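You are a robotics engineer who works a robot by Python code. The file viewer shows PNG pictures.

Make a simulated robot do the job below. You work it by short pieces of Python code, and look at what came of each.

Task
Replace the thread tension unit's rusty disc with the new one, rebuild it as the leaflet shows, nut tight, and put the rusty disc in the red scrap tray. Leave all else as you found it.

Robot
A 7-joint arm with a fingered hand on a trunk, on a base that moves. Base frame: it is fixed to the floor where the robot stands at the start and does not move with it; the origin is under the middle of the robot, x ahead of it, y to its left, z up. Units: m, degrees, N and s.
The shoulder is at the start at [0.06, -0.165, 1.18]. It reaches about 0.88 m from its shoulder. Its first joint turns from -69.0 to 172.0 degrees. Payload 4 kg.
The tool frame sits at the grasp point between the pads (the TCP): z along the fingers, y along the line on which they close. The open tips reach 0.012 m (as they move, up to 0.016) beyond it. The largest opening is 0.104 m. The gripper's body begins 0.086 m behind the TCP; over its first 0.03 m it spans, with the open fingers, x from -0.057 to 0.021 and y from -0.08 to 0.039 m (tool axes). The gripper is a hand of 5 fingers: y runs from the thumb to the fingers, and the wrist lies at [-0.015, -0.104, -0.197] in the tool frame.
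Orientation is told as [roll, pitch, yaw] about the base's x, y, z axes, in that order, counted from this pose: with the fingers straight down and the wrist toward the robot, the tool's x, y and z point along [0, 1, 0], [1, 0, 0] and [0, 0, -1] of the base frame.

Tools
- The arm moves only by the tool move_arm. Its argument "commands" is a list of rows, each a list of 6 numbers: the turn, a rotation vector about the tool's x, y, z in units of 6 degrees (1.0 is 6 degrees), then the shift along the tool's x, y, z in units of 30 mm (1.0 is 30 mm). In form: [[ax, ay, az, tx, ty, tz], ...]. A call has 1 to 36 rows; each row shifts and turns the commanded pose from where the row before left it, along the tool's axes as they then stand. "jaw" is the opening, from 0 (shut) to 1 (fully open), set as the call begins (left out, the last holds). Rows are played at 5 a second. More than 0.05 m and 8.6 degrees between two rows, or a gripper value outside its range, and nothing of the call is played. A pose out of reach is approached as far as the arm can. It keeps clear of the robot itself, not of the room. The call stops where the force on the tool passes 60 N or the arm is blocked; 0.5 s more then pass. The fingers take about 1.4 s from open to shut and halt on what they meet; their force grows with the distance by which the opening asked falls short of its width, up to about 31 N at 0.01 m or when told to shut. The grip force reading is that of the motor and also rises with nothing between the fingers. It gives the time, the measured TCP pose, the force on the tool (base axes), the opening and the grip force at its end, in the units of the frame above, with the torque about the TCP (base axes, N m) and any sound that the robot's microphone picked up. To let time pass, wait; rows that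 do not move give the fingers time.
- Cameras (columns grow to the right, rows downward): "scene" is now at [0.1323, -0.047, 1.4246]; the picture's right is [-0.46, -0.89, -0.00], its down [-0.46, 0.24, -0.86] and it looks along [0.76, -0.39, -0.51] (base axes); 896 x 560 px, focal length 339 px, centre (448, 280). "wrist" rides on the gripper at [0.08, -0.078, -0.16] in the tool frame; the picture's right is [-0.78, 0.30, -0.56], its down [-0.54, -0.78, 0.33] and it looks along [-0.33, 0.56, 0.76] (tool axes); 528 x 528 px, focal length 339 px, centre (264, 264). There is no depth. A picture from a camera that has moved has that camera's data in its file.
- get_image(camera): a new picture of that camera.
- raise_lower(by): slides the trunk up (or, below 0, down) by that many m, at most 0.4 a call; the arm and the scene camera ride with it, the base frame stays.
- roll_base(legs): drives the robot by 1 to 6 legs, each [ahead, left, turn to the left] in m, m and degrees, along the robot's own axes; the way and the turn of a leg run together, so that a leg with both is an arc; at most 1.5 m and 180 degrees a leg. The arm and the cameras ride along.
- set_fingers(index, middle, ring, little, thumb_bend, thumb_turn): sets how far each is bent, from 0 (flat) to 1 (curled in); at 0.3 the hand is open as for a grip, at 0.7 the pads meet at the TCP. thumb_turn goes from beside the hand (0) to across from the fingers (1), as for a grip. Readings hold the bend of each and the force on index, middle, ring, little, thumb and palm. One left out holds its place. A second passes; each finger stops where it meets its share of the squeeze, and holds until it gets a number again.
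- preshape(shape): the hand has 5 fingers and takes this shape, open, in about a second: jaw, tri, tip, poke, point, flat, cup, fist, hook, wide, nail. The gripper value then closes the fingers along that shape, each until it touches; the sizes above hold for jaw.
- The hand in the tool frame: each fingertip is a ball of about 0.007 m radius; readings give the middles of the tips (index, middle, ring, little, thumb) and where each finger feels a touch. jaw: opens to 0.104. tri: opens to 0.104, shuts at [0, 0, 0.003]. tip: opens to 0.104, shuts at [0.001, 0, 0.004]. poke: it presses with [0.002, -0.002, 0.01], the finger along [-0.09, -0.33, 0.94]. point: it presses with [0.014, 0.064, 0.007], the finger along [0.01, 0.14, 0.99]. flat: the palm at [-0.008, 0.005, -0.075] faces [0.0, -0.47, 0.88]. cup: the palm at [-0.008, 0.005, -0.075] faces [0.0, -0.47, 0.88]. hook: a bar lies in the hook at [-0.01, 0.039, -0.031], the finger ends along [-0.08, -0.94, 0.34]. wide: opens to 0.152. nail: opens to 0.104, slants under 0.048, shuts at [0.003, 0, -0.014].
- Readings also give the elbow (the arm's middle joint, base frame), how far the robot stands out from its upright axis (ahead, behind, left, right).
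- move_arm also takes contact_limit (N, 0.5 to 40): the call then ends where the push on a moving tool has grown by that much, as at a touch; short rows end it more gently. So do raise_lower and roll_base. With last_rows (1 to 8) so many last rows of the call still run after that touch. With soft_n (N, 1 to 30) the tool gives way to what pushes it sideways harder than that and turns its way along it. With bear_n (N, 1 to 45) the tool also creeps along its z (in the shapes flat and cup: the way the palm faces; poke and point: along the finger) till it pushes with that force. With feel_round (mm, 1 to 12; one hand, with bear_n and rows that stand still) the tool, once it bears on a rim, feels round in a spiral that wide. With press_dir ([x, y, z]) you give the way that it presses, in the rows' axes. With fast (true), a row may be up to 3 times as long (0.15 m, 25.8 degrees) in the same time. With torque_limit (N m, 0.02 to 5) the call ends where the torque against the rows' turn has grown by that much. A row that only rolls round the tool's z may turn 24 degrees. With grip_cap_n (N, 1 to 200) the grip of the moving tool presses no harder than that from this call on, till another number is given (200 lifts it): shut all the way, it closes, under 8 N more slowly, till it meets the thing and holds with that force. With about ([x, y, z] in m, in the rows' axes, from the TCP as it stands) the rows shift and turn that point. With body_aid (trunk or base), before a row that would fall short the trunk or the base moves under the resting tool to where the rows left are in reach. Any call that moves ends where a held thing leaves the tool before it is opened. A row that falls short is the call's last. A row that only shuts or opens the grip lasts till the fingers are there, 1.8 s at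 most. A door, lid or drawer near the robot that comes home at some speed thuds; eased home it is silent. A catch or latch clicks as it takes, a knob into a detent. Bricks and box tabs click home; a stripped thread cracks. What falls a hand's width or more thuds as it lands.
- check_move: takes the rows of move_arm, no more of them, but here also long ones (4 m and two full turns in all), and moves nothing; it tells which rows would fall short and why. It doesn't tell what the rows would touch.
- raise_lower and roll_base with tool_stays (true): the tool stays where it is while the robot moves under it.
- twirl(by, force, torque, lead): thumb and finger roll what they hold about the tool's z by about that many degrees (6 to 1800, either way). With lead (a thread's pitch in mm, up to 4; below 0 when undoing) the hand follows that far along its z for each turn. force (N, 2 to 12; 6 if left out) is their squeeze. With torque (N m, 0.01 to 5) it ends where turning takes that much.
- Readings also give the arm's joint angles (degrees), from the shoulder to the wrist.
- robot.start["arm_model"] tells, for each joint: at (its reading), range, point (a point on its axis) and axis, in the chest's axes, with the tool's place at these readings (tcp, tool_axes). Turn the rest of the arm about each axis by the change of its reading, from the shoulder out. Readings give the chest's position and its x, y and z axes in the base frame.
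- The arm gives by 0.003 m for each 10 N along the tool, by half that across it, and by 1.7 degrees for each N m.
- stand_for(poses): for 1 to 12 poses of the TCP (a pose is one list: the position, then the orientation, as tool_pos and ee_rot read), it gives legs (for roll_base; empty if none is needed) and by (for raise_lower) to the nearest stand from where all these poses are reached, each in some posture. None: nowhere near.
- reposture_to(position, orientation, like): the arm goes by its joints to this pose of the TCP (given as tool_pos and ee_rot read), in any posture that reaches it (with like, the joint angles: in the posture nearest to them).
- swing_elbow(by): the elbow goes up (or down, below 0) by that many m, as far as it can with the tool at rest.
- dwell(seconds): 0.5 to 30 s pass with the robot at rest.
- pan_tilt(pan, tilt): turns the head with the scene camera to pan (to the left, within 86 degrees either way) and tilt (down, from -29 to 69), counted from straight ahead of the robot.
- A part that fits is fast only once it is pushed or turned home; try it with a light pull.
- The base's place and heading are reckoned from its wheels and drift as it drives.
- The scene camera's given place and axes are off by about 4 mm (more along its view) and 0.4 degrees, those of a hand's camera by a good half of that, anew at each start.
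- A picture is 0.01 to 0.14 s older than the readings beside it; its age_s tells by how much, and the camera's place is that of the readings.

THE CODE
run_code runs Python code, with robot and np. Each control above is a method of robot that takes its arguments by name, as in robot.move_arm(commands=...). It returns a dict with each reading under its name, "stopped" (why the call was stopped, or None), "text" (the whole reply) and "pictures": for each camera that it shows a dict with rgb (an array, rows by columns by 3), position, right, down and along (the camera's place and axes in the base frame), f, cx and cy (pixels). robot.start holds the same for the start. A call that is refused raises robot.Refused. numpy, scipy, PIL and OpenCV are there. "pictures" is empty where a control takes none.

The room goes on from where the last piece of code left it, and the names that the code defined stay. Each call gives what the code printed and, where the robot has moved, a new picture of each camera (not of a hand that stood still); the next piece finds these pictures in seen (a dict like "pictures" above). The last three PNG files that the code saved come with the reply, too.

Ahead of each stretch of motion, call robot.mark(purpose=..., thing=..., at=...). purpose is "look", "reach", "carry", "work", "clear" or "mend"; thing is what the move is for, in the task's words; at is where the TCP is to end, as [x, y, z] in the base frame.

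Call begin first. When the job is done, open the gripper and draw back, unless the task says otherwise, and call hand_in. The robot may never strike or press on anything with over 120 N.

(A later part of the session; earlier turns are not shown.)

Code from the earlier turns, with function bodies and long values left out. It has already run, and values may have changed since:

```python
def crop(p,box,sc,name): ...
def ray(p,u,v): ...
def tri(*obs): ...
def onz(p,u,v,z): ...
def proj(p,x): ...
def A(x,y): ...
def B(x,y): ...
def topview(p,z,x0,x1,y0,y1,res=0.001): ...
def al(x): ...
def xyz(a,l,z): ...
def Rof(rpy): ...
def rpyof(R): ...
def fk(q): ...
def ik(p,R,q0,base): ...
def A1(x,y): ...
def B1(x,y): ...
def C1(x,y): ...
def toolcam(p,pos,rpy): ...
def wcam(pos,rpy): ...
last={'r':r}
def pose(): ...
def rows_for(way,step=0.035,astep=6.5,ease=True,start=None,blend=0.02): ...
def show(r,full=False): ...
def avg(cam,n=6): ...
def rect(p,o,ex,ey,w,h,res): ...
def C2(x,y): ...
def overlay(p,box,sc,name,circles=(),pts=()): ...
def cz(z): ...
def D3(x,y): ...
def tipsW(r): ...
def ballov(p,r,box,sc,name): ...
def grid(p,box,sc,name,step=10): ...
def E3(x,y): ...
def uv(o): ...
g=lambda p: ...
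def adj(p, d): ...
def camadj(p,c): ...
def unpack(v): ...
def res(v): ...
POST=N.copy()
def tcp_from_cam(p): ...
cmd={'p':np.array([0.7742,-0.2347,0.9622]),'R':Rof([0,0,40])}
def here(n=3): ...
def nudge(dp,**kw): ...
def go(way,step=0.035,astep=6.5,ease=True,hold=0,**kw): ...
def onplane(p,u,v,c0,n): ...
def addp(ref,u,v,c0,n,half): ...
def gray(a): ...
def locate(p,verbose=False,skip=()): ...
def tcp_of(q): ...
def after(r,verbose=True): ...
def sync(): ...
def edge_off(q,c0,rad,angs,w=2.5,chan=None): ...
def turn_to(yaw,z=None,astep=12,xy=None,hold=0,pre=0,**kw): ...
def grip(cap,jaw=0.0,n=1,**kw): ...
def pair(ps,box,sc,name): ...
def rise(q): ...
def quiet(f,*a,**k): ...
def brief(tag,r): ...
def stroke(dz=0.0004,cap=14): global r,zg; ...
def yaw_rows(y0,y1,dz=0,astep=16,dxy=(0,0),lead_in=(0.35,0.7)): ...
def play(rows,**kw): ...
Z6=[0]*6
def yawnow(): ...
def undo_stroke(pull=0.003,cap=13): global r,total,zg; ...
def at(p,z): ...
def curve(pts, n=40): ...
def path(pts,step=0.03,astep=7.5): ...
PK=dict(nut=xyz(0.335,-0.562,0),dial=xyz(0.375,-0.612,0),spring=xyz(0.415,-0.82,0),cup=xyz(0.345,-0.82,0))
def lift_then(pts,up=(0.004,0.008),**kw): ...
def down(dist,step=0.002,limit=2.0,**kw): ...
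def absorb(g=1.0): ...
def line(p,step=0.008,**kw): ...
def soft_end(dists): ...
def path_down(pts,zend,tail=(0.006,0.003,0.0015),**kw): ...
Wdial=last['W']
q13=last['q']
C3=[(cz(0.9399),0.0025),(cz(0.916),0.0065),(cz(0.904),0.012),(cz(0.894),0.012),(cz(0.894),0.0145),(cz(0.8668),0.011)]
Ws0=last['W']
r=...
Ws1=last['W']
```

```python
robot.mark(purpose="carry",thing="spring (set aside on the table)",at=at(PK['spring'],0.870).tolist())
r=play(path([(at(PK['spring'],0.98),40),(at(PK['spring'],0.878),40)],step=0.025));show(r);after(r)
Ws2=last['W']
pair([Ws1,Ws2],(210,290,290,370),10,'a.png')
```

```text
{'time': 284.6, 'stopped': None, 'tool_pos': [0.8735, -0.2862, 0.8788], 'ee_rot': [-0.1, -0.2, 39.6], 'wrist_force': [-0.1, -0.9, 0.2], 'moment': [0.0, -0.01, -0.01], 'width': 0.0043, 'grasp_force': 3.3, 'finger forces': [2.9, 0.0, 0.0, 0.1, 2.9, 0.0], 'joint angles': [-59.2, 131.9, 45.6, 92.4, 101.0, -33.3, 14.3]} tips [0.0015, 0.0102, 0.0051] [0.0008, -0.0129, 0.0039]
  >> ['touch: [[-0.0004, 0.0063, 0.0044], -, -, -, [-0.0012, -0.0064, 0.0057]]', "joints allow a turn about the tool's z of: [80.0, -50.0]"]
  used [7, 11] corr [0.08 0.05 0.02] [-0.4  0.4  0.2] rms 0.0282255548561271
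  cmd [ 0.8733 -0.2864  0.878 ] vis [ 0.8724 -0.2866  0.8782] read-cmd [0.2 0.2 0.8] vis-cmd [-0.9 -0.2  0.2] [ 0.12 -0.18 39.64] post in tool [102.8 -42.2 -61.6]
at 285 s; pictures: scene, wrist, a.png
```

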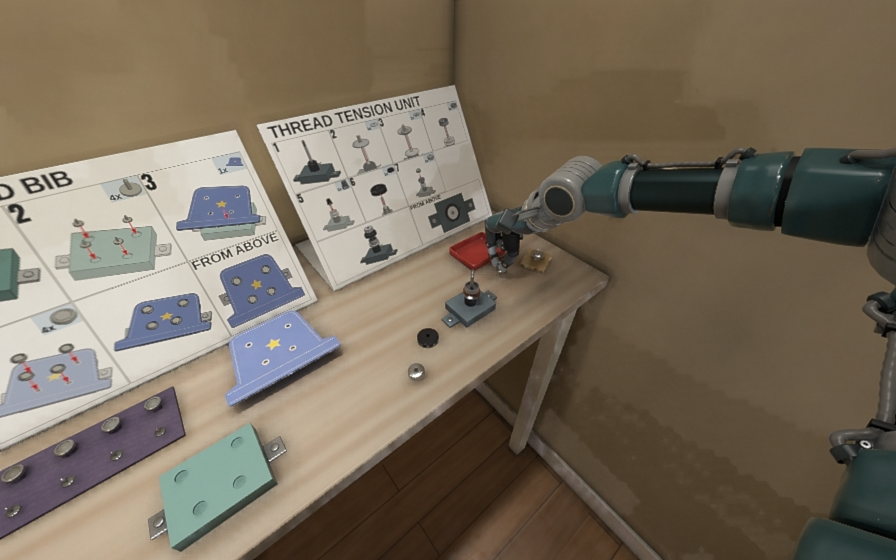

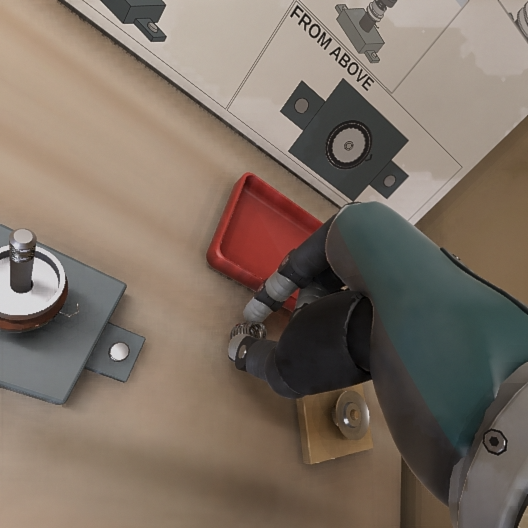

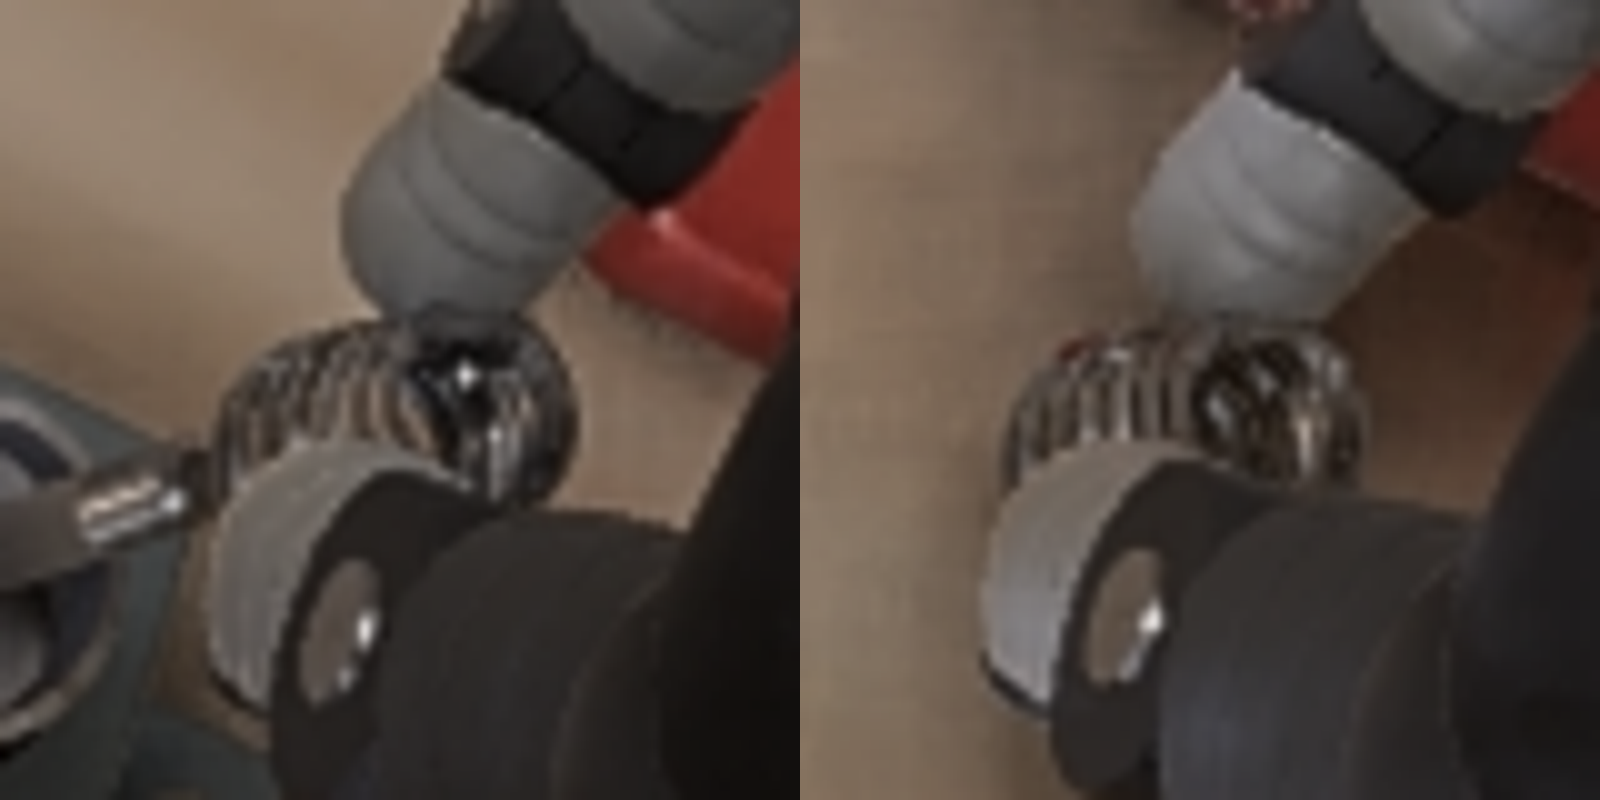

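```python
r=down(0.014,step=0.002,limit=1.2)
Ws3=last['W']
pair([Ws2,Ws3],(210,290,290,370),10,'a.png')
```

```text
{'time': 286.5, 'stopped': "stopped in row 7: the force on the tool changed by as much as was asked; the commanded pose now lies on the row's line, as far along as the tool got", 'tool_pos': [0.875, -0.2867, 0.8699], 'ee_rot': [-0.1, -0.2, 39.6], 'wrist_force': [0.4, 0.0, -0.3], 'moment': [0.0, -0.01, -0.01], 'width': 0.0059, 'grasp_force': 3.2, 'finger forces': [2.8, 0.0, 0.1, 0.0, 2.8, 0.1], 'joint angles': [-59.1, 132.9, 43.3, 92.2, 101.7, -31.1, 14.3]} tips [0.0015, 0.0102, 0.0051] [-0.0001, -0.0132, 0.0031]
  >> ['touch: [[-0.0009, 0.0051, 0.0044], -, -, -, [-0.0022, -0.0069, 0.0038]]', "joints allow a turn about the tool's z of: [70.0, -50.0]", "stopped in row 7: the force on the tool changed by as much as was asked; the commanded pose now lies on the row's line, as far along as the tool got"]
  used [11] corr [-0.    0.06  0.08] [-0.4  0.6 -0.4] rms 0.023442443936266683
  cmd [ 0.8733 -0.2864  0.864 ] vis [ 0.8745 -0.2863  0.8681] read-cmd [ 1.7 -0.3  5.9] vis-cmd [1.2 0.1 4.1] [ 0.04 -0.07 39.75] post in tool [104.  -43.9 -71.8]
at 286 s; pictures: scene, wrist, a.png
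```

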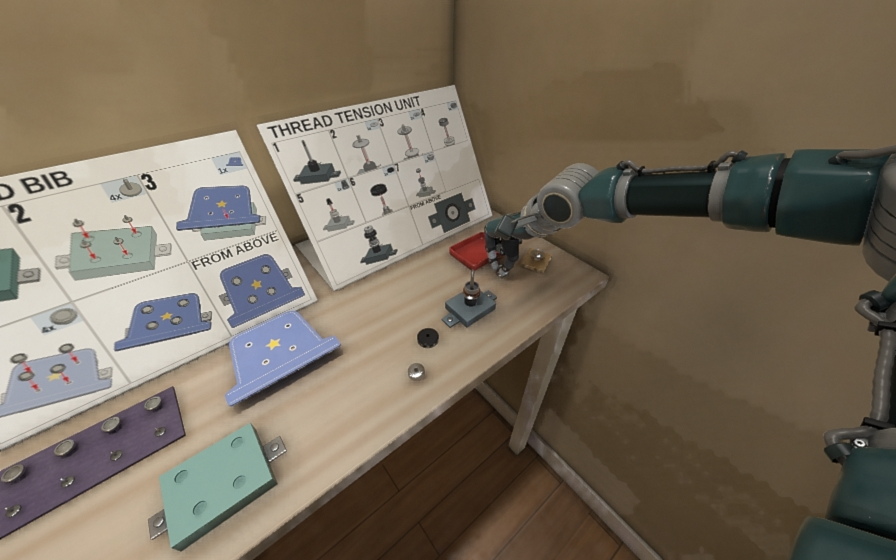

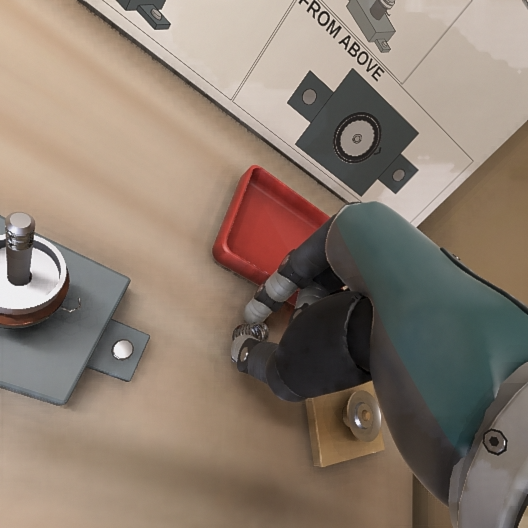

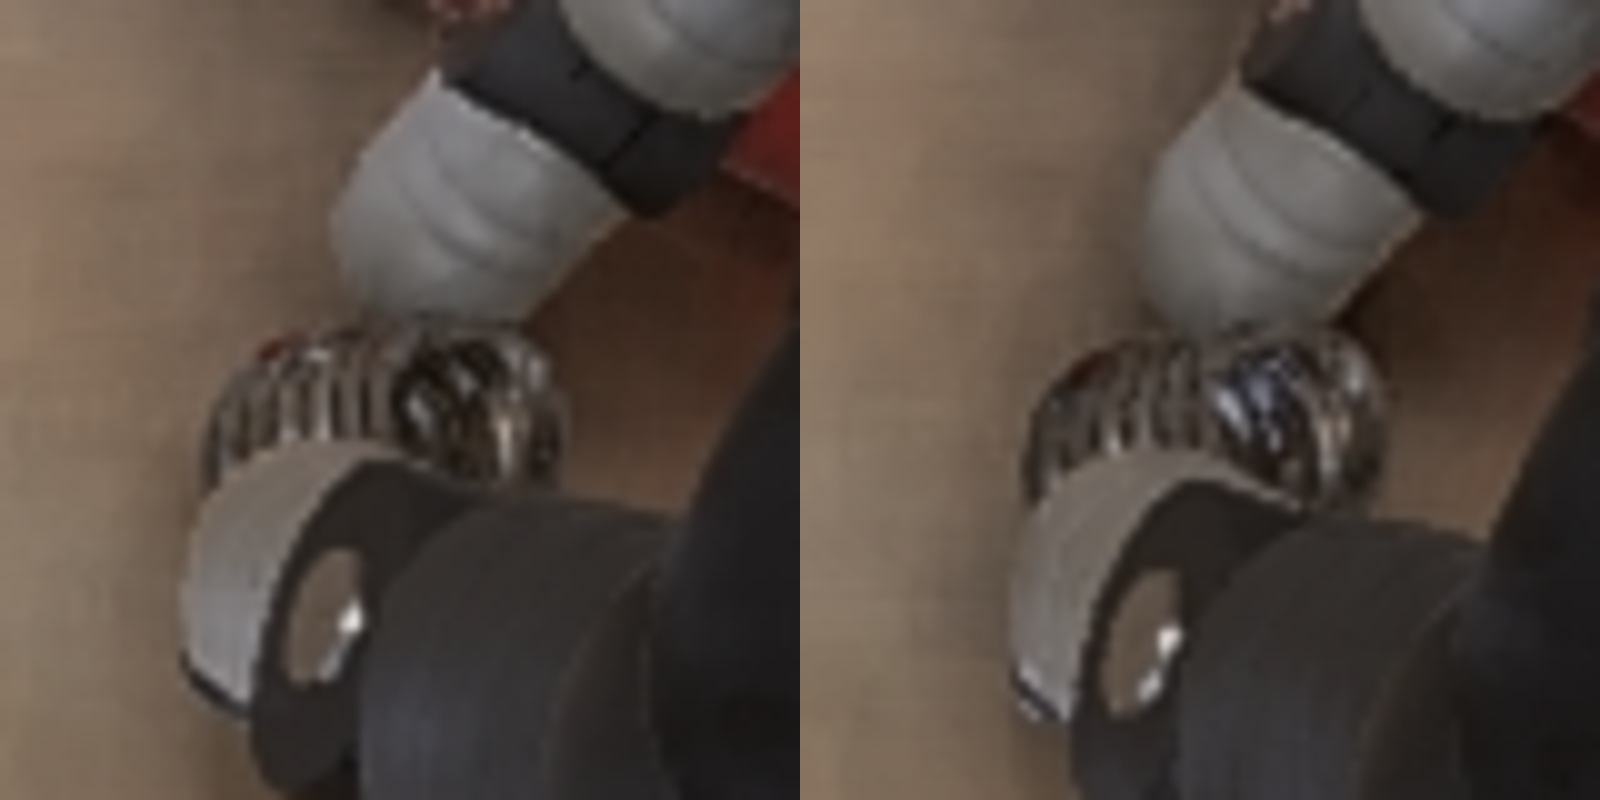

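```python
robot.mark(purpose="clear",thing="spring (let go on the table)",at=at(PK['spring'],0.869).tolist())
r=play([Z6],jaw=0.33);show(r);after(r)
Wspr=last['W'];qspr=last['q'];pspr=last['p'].copy()
crop(Wspr,(200,280,300,380),10,'a.png');crop(Wspr,(0,200,110,350),7,'b.png');crop(Wspr,(295,375,395,475),9,'c.png')
```

```text
{'time': 288.0, 'stopped': None, 'tool_pos': [0.8746, -0.2864, 0.8696], 'ee_rot': [-0.1, -0.2, 39.6], 'wrist_force': [0.1, 0.1, -0.4], 'moment': [-0.01, 0.03, -0.01], 'width': 0.0321, 'grasp_force': 0.0, 'finger forces': [0.0, 0.0, 0.1, 0.0, 0.0, 0.1], 'joint angles': [-59.1, 132.9, 43.3, 92.3, 101.6, -31.0, 14.5]} tips [0.0003, 0.0249, 0.0046] [0.0, -0.0247, 0.0028]
  >> ['mean force: [0.06, -0.07, 0.09]', "joints allow a turn about the tool's z of: [70.0, -50.0]"]
  used [11] corr [0.   0.06 0.09] [-0.5  0.6 -0.4] rms 0.02418497733496191
  cmd [ 0.8733 -0.2864  0.869 ] vis [ 0.8741 -0.2859  0.868 ] read-cmd [ 1.3 -0.   0.6] vis-cmd [ 0.8  0.4 -1.1] [ 0.04 -0.08 39.76] post in tool [103.4 -43.8 -72. ]
at 288 s; pictures: scene, wrist, a.png, b.png, c.png
```

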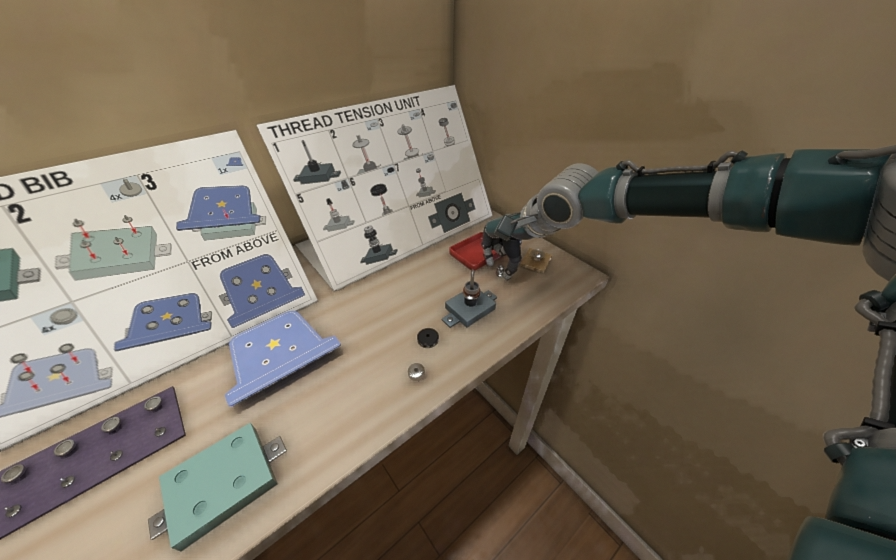

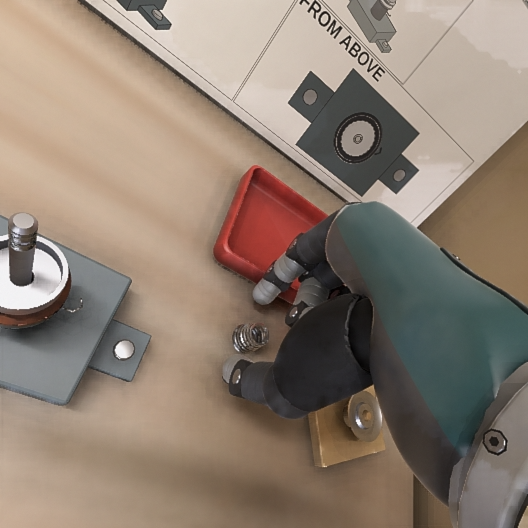

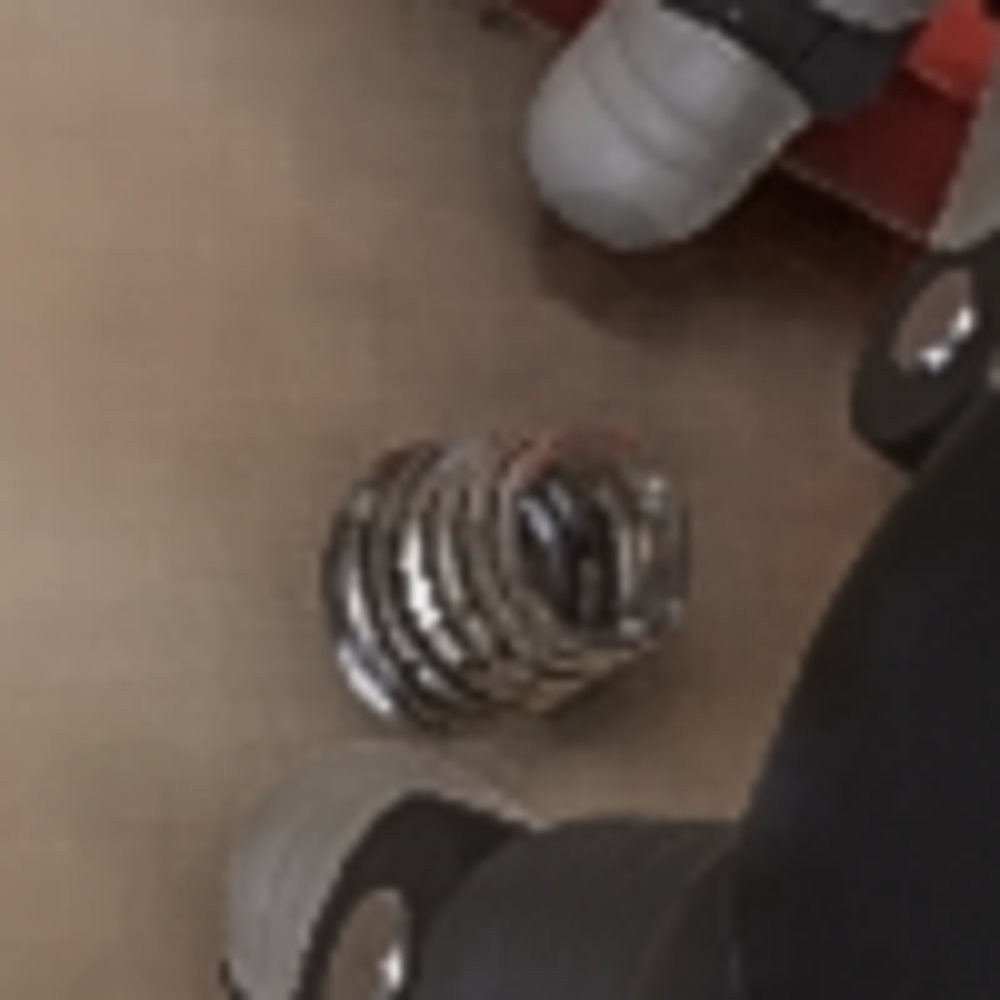

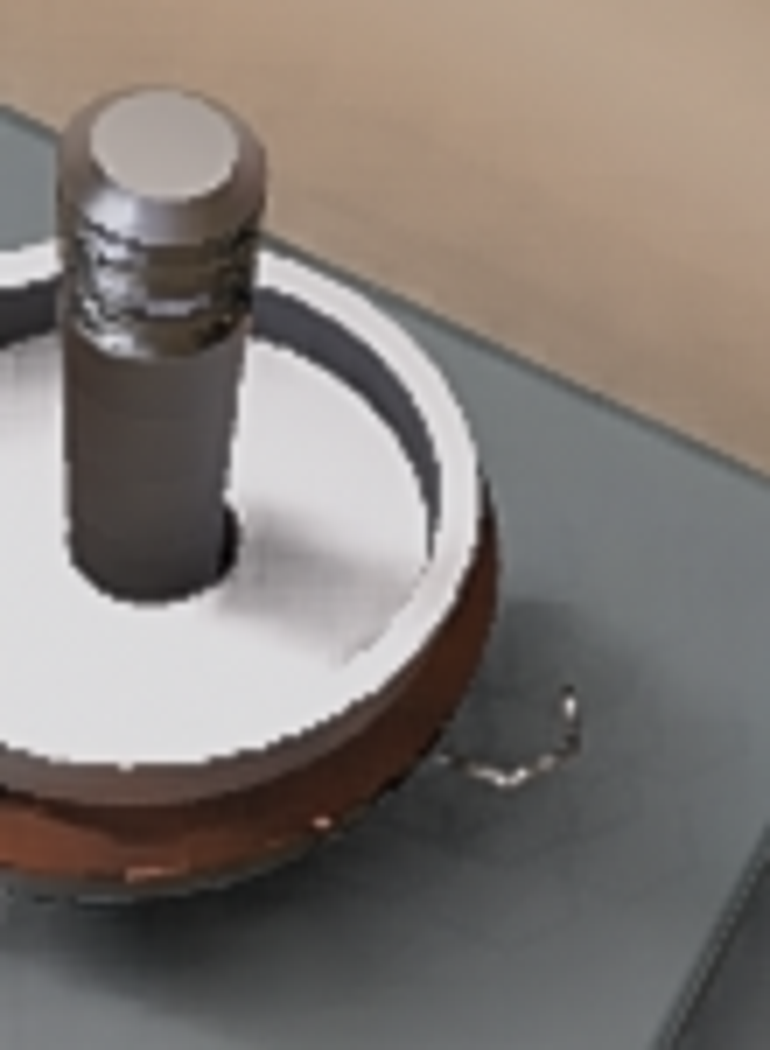

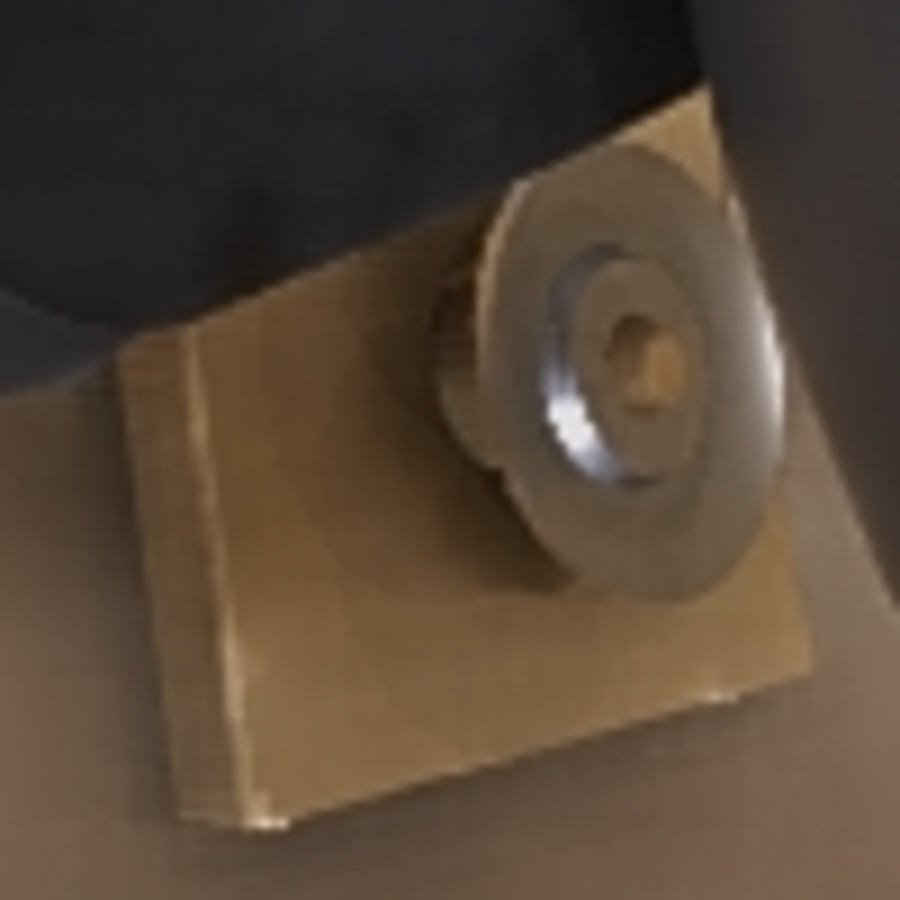

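```python
cmd['p']=np.array([0.8742,-0.2862,0.869])
robot.mark(purpose="reach",thing="spring cup of the tension unit",at=at(POST,0.9055).tolist())
r=play(lift_then([(at(PK['spring'],0.975),40),(at(POST,0.98),40),(at(POST,0.935),40)],up=(0.006,0.014)),jaw=0.38);show(r);after(r)
q14=last['q']
C4=[(cz(0.9399),0.0021),(cz(0.905),0.0123),(cz(0.896),0.0123),(cz(0.894),0.015),(cz(0.888),0.015),(cz(0.8668),0.011)]
overlay(q14,(185,300,285,380),12,'a.png',C4)
```

```text
{'time': 290.6, 'stopped': None, 'tool_pos': [0.7721, -0.2349, 0.9346], 'ee_rot': [-0.1, -0.2, 39.6], 'wrist_force': [0.3, 0.5, 0.6], 'moment': [0.01, -0.01, 0.02], 'width': 0.0362, 'grasp_force': 0.1, 'finger forces': [0.1, 0.1, 0.0, 0.1, 0.1, 0.0], 'joint angles': [-43.6, 134.3, 41.3, 113.0, 90.4, -37.0, 40.2]} tips [-0.0005, 0.0275, 0.0058] [-0.0008, -0.0286, 0.0026]
  >> ["joints allow a turn about the tool's z of: [80.0, -100.0]"]
  used [0, 1, 2, 3, 4, 5, 6, 7, 8, 9, 10, 11, 12, 13, 14, 15, 16, 18] corr [ 0.06 -0.01 -0.03] [0.3 0.9 0.1] rms 0.03063193606555112
  cmd [ 0.7742 -0.2345  0.935 ] vis [ 0.7724 -0.2339  0.9338] read-cmd [-2.1 -0.4 -0.4] vis-cmd [-1.9  0.6 -1.2] [ 0.13 -0.14 39.7 ] post in tool [-1.7  1.  -6.1]
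at 291 s; pictures: scene, wrist, a.png
```

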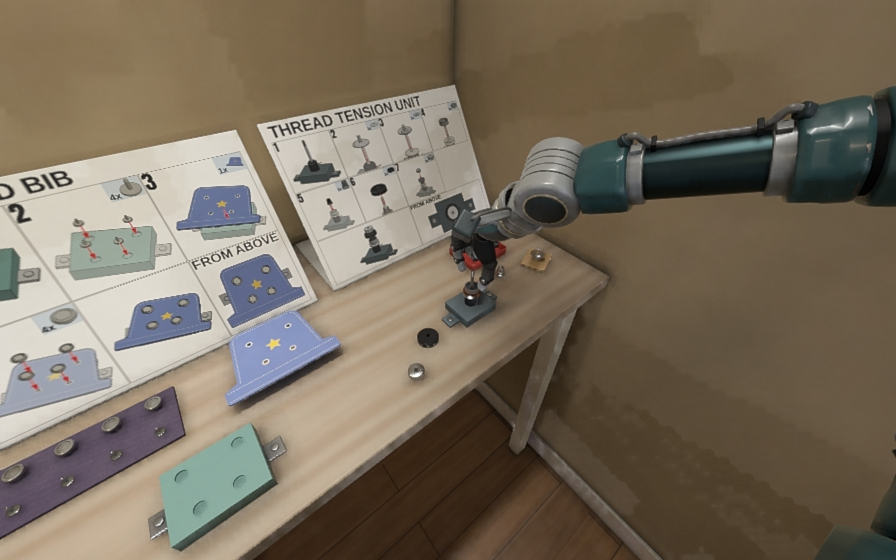

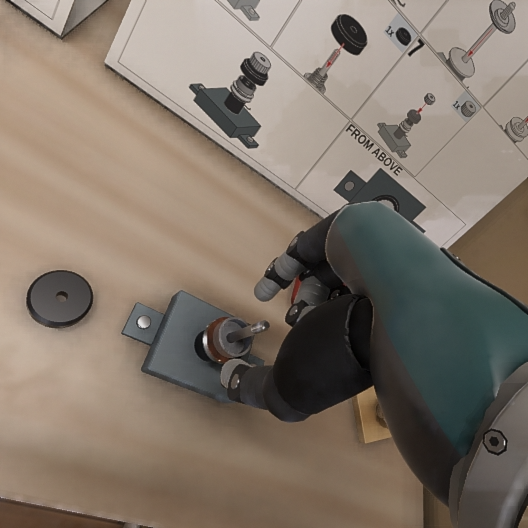

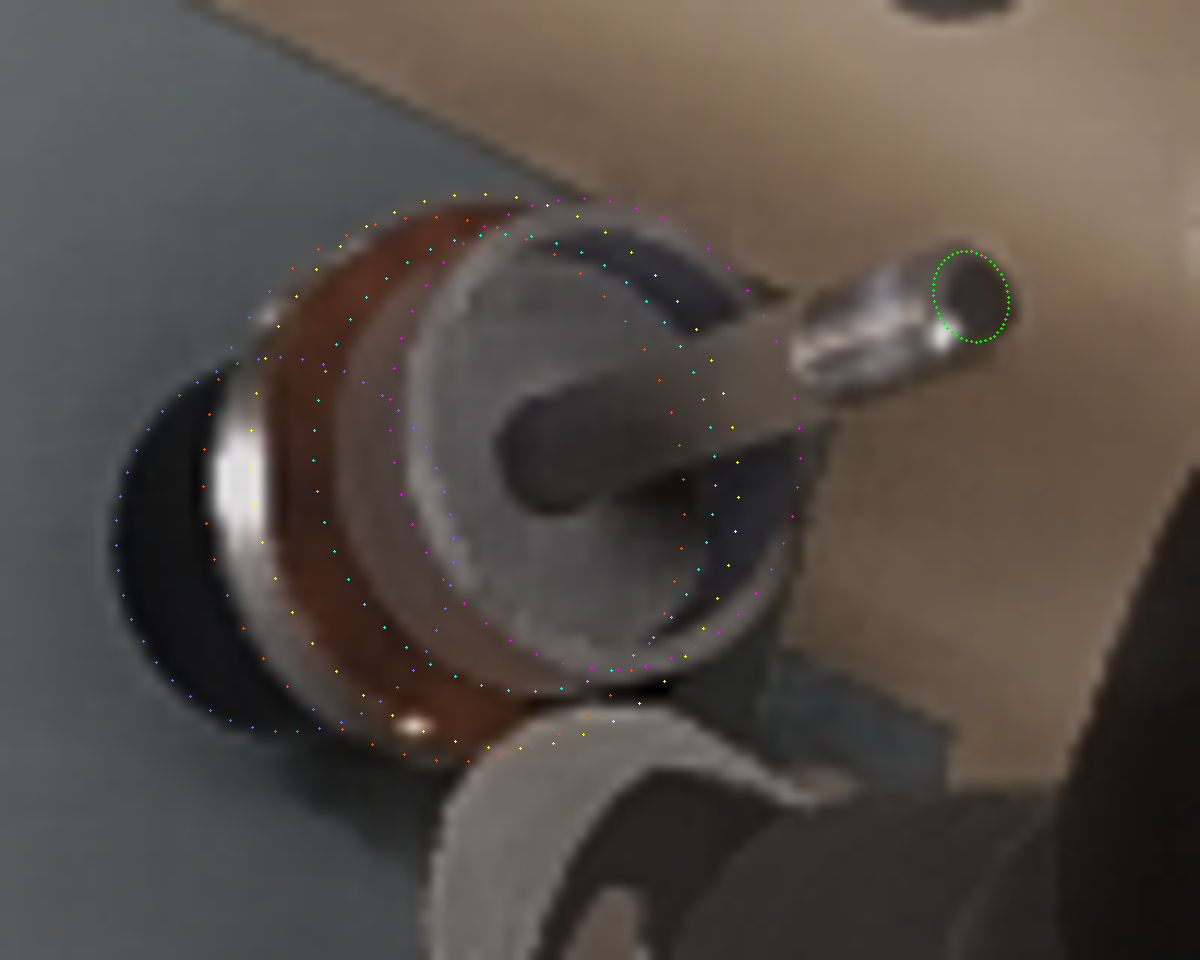

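```python
absorb(0.8)
r=line(at(POST,0.906),step=0.01)
e=last['R'].T@(POST-last['p'])
if abs(e[0])<0.001 and abs(last['p'][2]-0.906)<0.0011:
    robot.mark(purpose="carry",thing="spring cup (lift off the post)",at=at(POST,0.962).tolist())
    r=play([Z6],jaw=0.0,grip_cap_n=6);show(r);after(r);Wc0=last['W'];qc0=last['q']
    if min(r['finger forces'][0],r['finger forces'][4])>2 and r['width']<0.025:
        r=line(at(POST,0.962),step=0.007,contact_limit=5)
    Wc1=last['W'];qc1=last['q']
    pair([Wc0,Wc1],(170,270,300,390),6,'a.png')
```

```text
{'time': 291.9, 'stopped': None, 'tool_pos': [0.7756, -0.2339, 0.9068], 'ee_rot': [-0.1, -0.2, 39.6], 'wrist_force': [0.7, 0.1, 0.4], 'moment': [0.0, 0.04, 0.03], 'width': 0.0367, 'grasp_force': 0.0, 'finger forces': [0.0, 0.6, 0.1, 0.0, 0.0, 0.1], 'joint angles': [-46.4, 134.9, 39.6, 113.1, 85.0, -33.9, 44.0]} tips [-0.0005, 0.0275, 0.0058] [-0.0008, -0.0286, 0.0026]
  >> ['touch: [-, [-0.0028, 0.0002, -0.0345], -, -, -]', "joints allow a turn about the tool's z of: [70.0, -100.0]"]
  used [0, 1, 2, 3, 4, 5, 6, 7, 9, 10, 11, 12, 13, 14, 16, 18] corr [ 0.11  0.04 -0.02] [0.6 1.1 0.5] rms 0.05170565477762597
  cmd [ 0.7742 -0.2345  0.906 ] vis [ 0.7751 -0.2343  0.906 ] read-cmd [1.4 0.6 0.8] vis-cmd [0.9 0.2 0. ] [ 0.12 -0.17 39.74] post in tool [  0.5  -0.7 -33.9]
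{'time': 293.4, 'stopped': None, 'tool_pos': [0.7757, -0.2337, 0.9071], 'ee_rot': [0.0, -0.2, 39.6], 'wrist_force': [-0.2, 0.3, 0.5], 'moment': [0.0, 0.05, -0.04], 'width': 0.017, 'grasp_force': 6.6, 'finger forces': [5.9, 1.5, 0.0, 0.0, 6.0, 0.1], 'joint angles': [-46.4, 135.0, 39.6, 113.1, 85.1, -33.9, 43.9]} tips [-0.0004, 0.0162, 0.0033] [-0.0005, -0.0177, 0.0034]
  >> ['mean force: [0.44, 0.04, 0.12]', 'touch: [[-0.0006, 0.011, 0.0042], [-0.0026, 0.0018, -0.0343], -, -, [0.0003, -0.0129, 0.0024]]', "joints allow a turn about the tool's z of: [70.0, -100.0]"]
  used [0, 1, 2, 3, 4, 5, 6, 7, 9, 10, 11, 12, 13, 14, 16, 18] corr [ 0.1   0.01 -0.02] [0.6 1.1 0.3] rms 0.052526670969469724
  cmd [ 0.7742 -0.2345  0.906 ] vis [ 0.7753 -0.2342  0.9062] read-cmd [1.5 0.8 1.1] vis-cmd [1.1 0.4 0.2] [ 0.14 -0.15 39.71] post in tool [  0.5  -1.  -33.7]
{'time': 296.2, 'stopped': None, 'tool_pos': [0.7771, -0.2347, 0.9625], 'ee_rot': [-0.1, -0.2, 39.6], 'wrist_force': [0.1, 0.3, -0.4], 'moment': [-0.01, -0.01, -0.02], 'width': 0.0176, 'grasp_force': 2.7, 'finger forces': [3.0, 0.0, 0.0, 0.0, 3.0, 0.0], 'joint angles': [-41.1, 134.2, 42.8, 111.3, 96.2, -39.7, 35.5]} tips [0.0011, 0.0163, 0.0049] [-0.0005, -0.0196, 0.0037]
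  >> ['touch: [[0.0009, 0.0109, 0.0034], -, -, -, [0.0003, -0.0134, 0.0026]]', "joints allow a turn about the tool's z of: [80.0, -100.0]"]
  used [0, 1, 2, 3, 4, 5, 6, 7, 8, 9, 10, 11, 12, 13, 14, 15, 16, 17, 18, 19] corr [0.11 0.06 0.11] [-0.2  0.7 -0.5] rms 0.04392864243939054
  cmd [ 0.7742 -0.2345  0.962 ] vis [ 0.7754 -0.2351  0.9617] read-cmd [ 2.9 -0.2  0.5] vis-cmd [ 1.1 -0.5 -0.3] [ 0.08 -0.19 39.69] post in tool [ 1.1 -0.6 21.7]
at 296 s; pictures: scene, wrist, a.png
```

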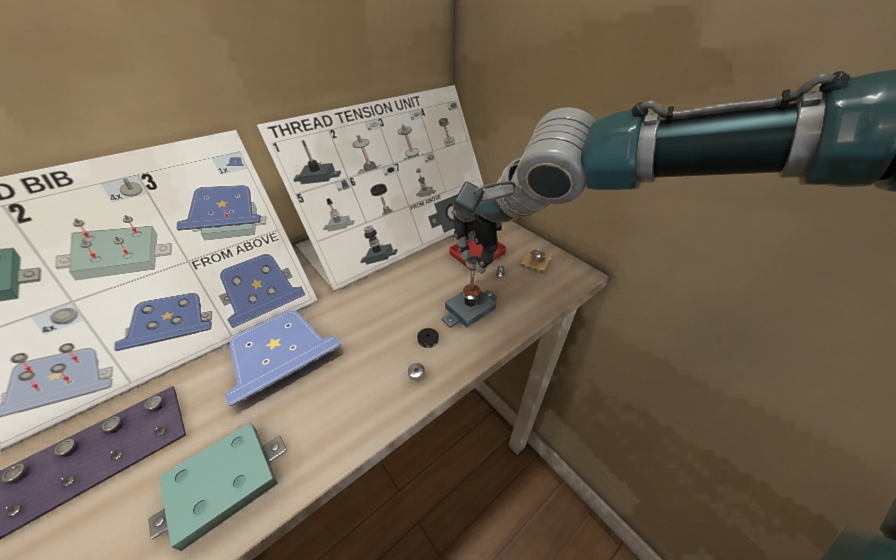

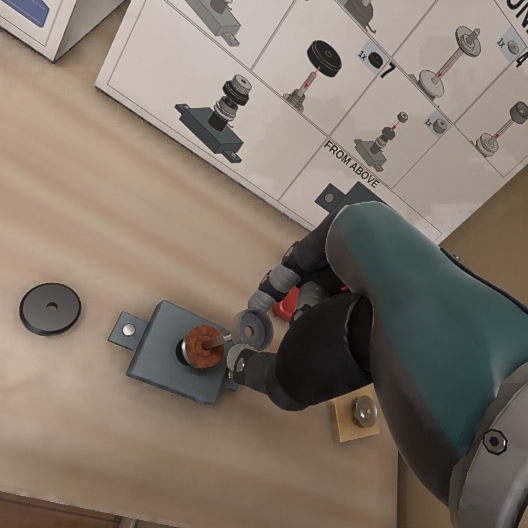

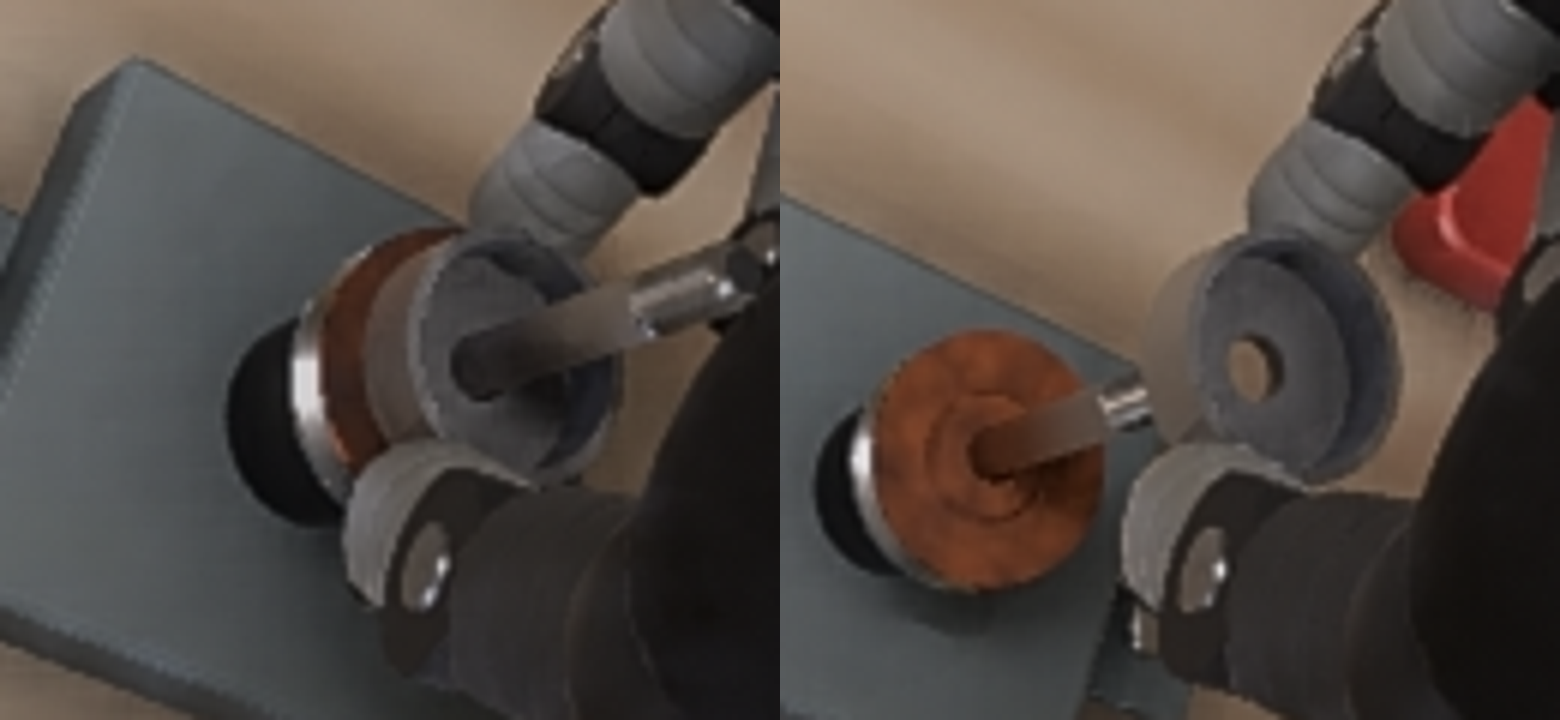

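```python
absorb(0.6)
robot.mark(purpose="carry",thing="spring cup (set aside on the table)",at=at(PK['cup'],0.8625).tolist())
r=play(path_down([(at(POST+0.25*(at(PK['cup'],0)-at(POST,0)),0.973),40),(at(PK['cup'],0.968),40),(PK['cup'],40)],0.8622,step=0.027));show(r);after(r)
Wc2=last['W'];crop(Wc2,(190,270,310,390),8,'a.png')
```

```text
{'time': 298.8, 'stopped': None, 'tool_pos': [0.8243, -0.3344, 0.8618], 'ee_rot': [-0.1, -0.2, 39.6], 'wrist_force': [0.4, 0.1, 0.1], 'moment': [0.0, -0.03, 0.0], 'width': 0.0176, 'grasp_force': 3.3, 'finger forces': [3.1, 0.0, 0.0, 0.0, 3.0, 0.1], 'joint angles': [-51.2, 122.1, 37.0, 104.6, 93.6, -31.6, 17.8]} tips [0.0011, 0.0163, 0.0049] [-0.0005, -0.0196, 0.0037]
  >> ['touch: [[0.0009, 0.0121, 0.0054], -, -, -, [0.0, -0.0131, 0.0024]]', "joints allow a turn about the tool's z of: [110.0, -90.0]"]
  used [] corr [0. 0. 0.] [0. 0. 0.] rms None
  cmd [ 0.8238 -0.3359  0.8622] vis [ 0.8236 -0.3355  0.8623] read-cmd [ 0.5  1.5 -0.4] vis-cmd [-0.2  0.4  0.1] [ 0.02 -0.14 39.58] post in tool [109.3  26.4 -77.6]
at 299 s; pictures: scene, wrist, a.png
```

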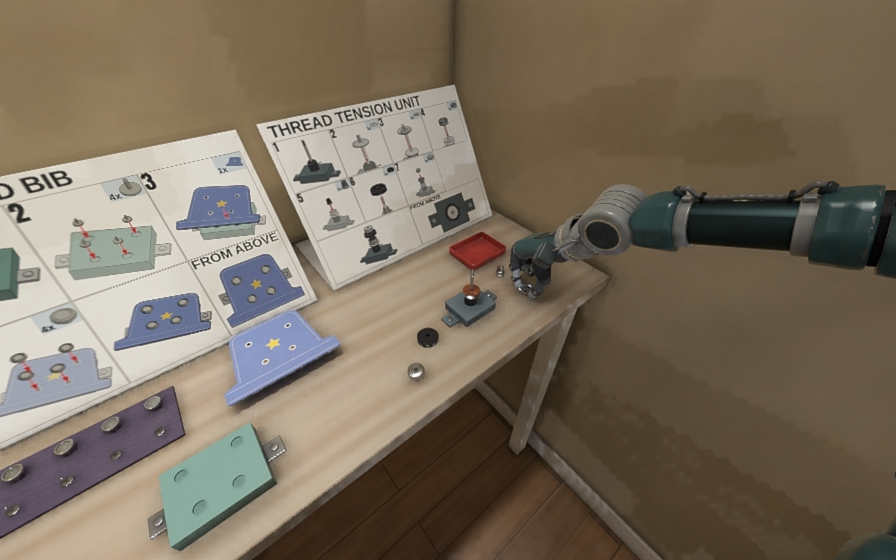

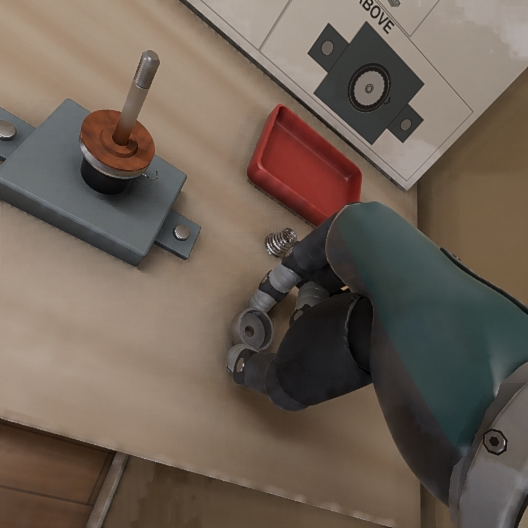

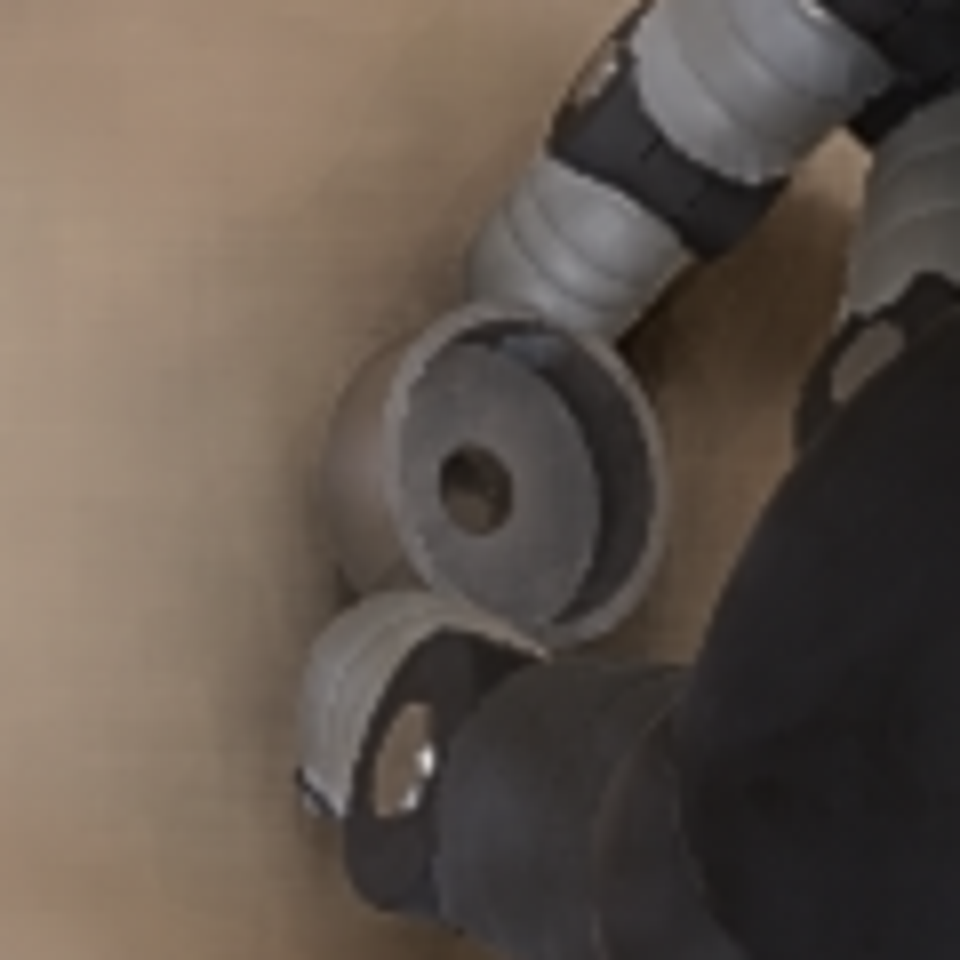

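```python
robot.mark(purpose="clear",thing="spring cup (let go on the table)",at=at(PK['cup'],0.8625).tolist())
r=play([Z6],jaw=0.36);show(r);after(r)
Wcup=last['W'];qcup=last['q'];pcup=last['p'].copy()
crop(Wcup,(200,280,300,380),9,'a.png')
C5=[(cz(0.9399),0.0021),(cz(0.895),0.0145),(cz(0.8885),0.0145),(cz(0.8668),0.011),(cz(0.897),0.0065)]
overlay(qcup,(65,40,180,205),7,'b.png',C5);crop(Wcup,(70,100,170,200),11,'c.png')
```

```text
{'time': 300.3, 'stopped': None, 'tool_pos': [0.8241, -0.3346, 0.8621], 'ee_rot': [-0.1, -0.2, 39.6], 'wrist_force': [0.2, -0.1, -0.4], 'moment': [0.01, -0.01, -0.02], 'width': 0.0379, 'grasp_force': 0.1, 'finger forces': [0.0, 0.0, 0.0, 0.1, 0.0, 0.1], 'joint angles': [-51.2, 122.0, 37.0, 104.6, 93.6, -31.6, 17.8]} tips [0.0002, 0.0261, 0.0033] [-0.0001, -0.0258, 0.0027]
  >> ['mean force: [-0.05, -0.19, 0.08]', "joints allow a turn about the tool's z of: [110.0, -90.0]"]
  used [] corr [0. 0. 0.] [0. 0. 0.] rms None
  cmd [ 0.8238 -0.3359  0.8622] vis [ 0.8234 -0.3357  0.8626] read-cmd [ 0.3  1.3 -0.1] vis-cmd [-0.4  0.2  0.4] [ 0.04 -0.16 39.55] post in tool [109.3  26.7 -77.2]
at 300 s; pictures: scene, wrist, a.png, b.png, c.png
```

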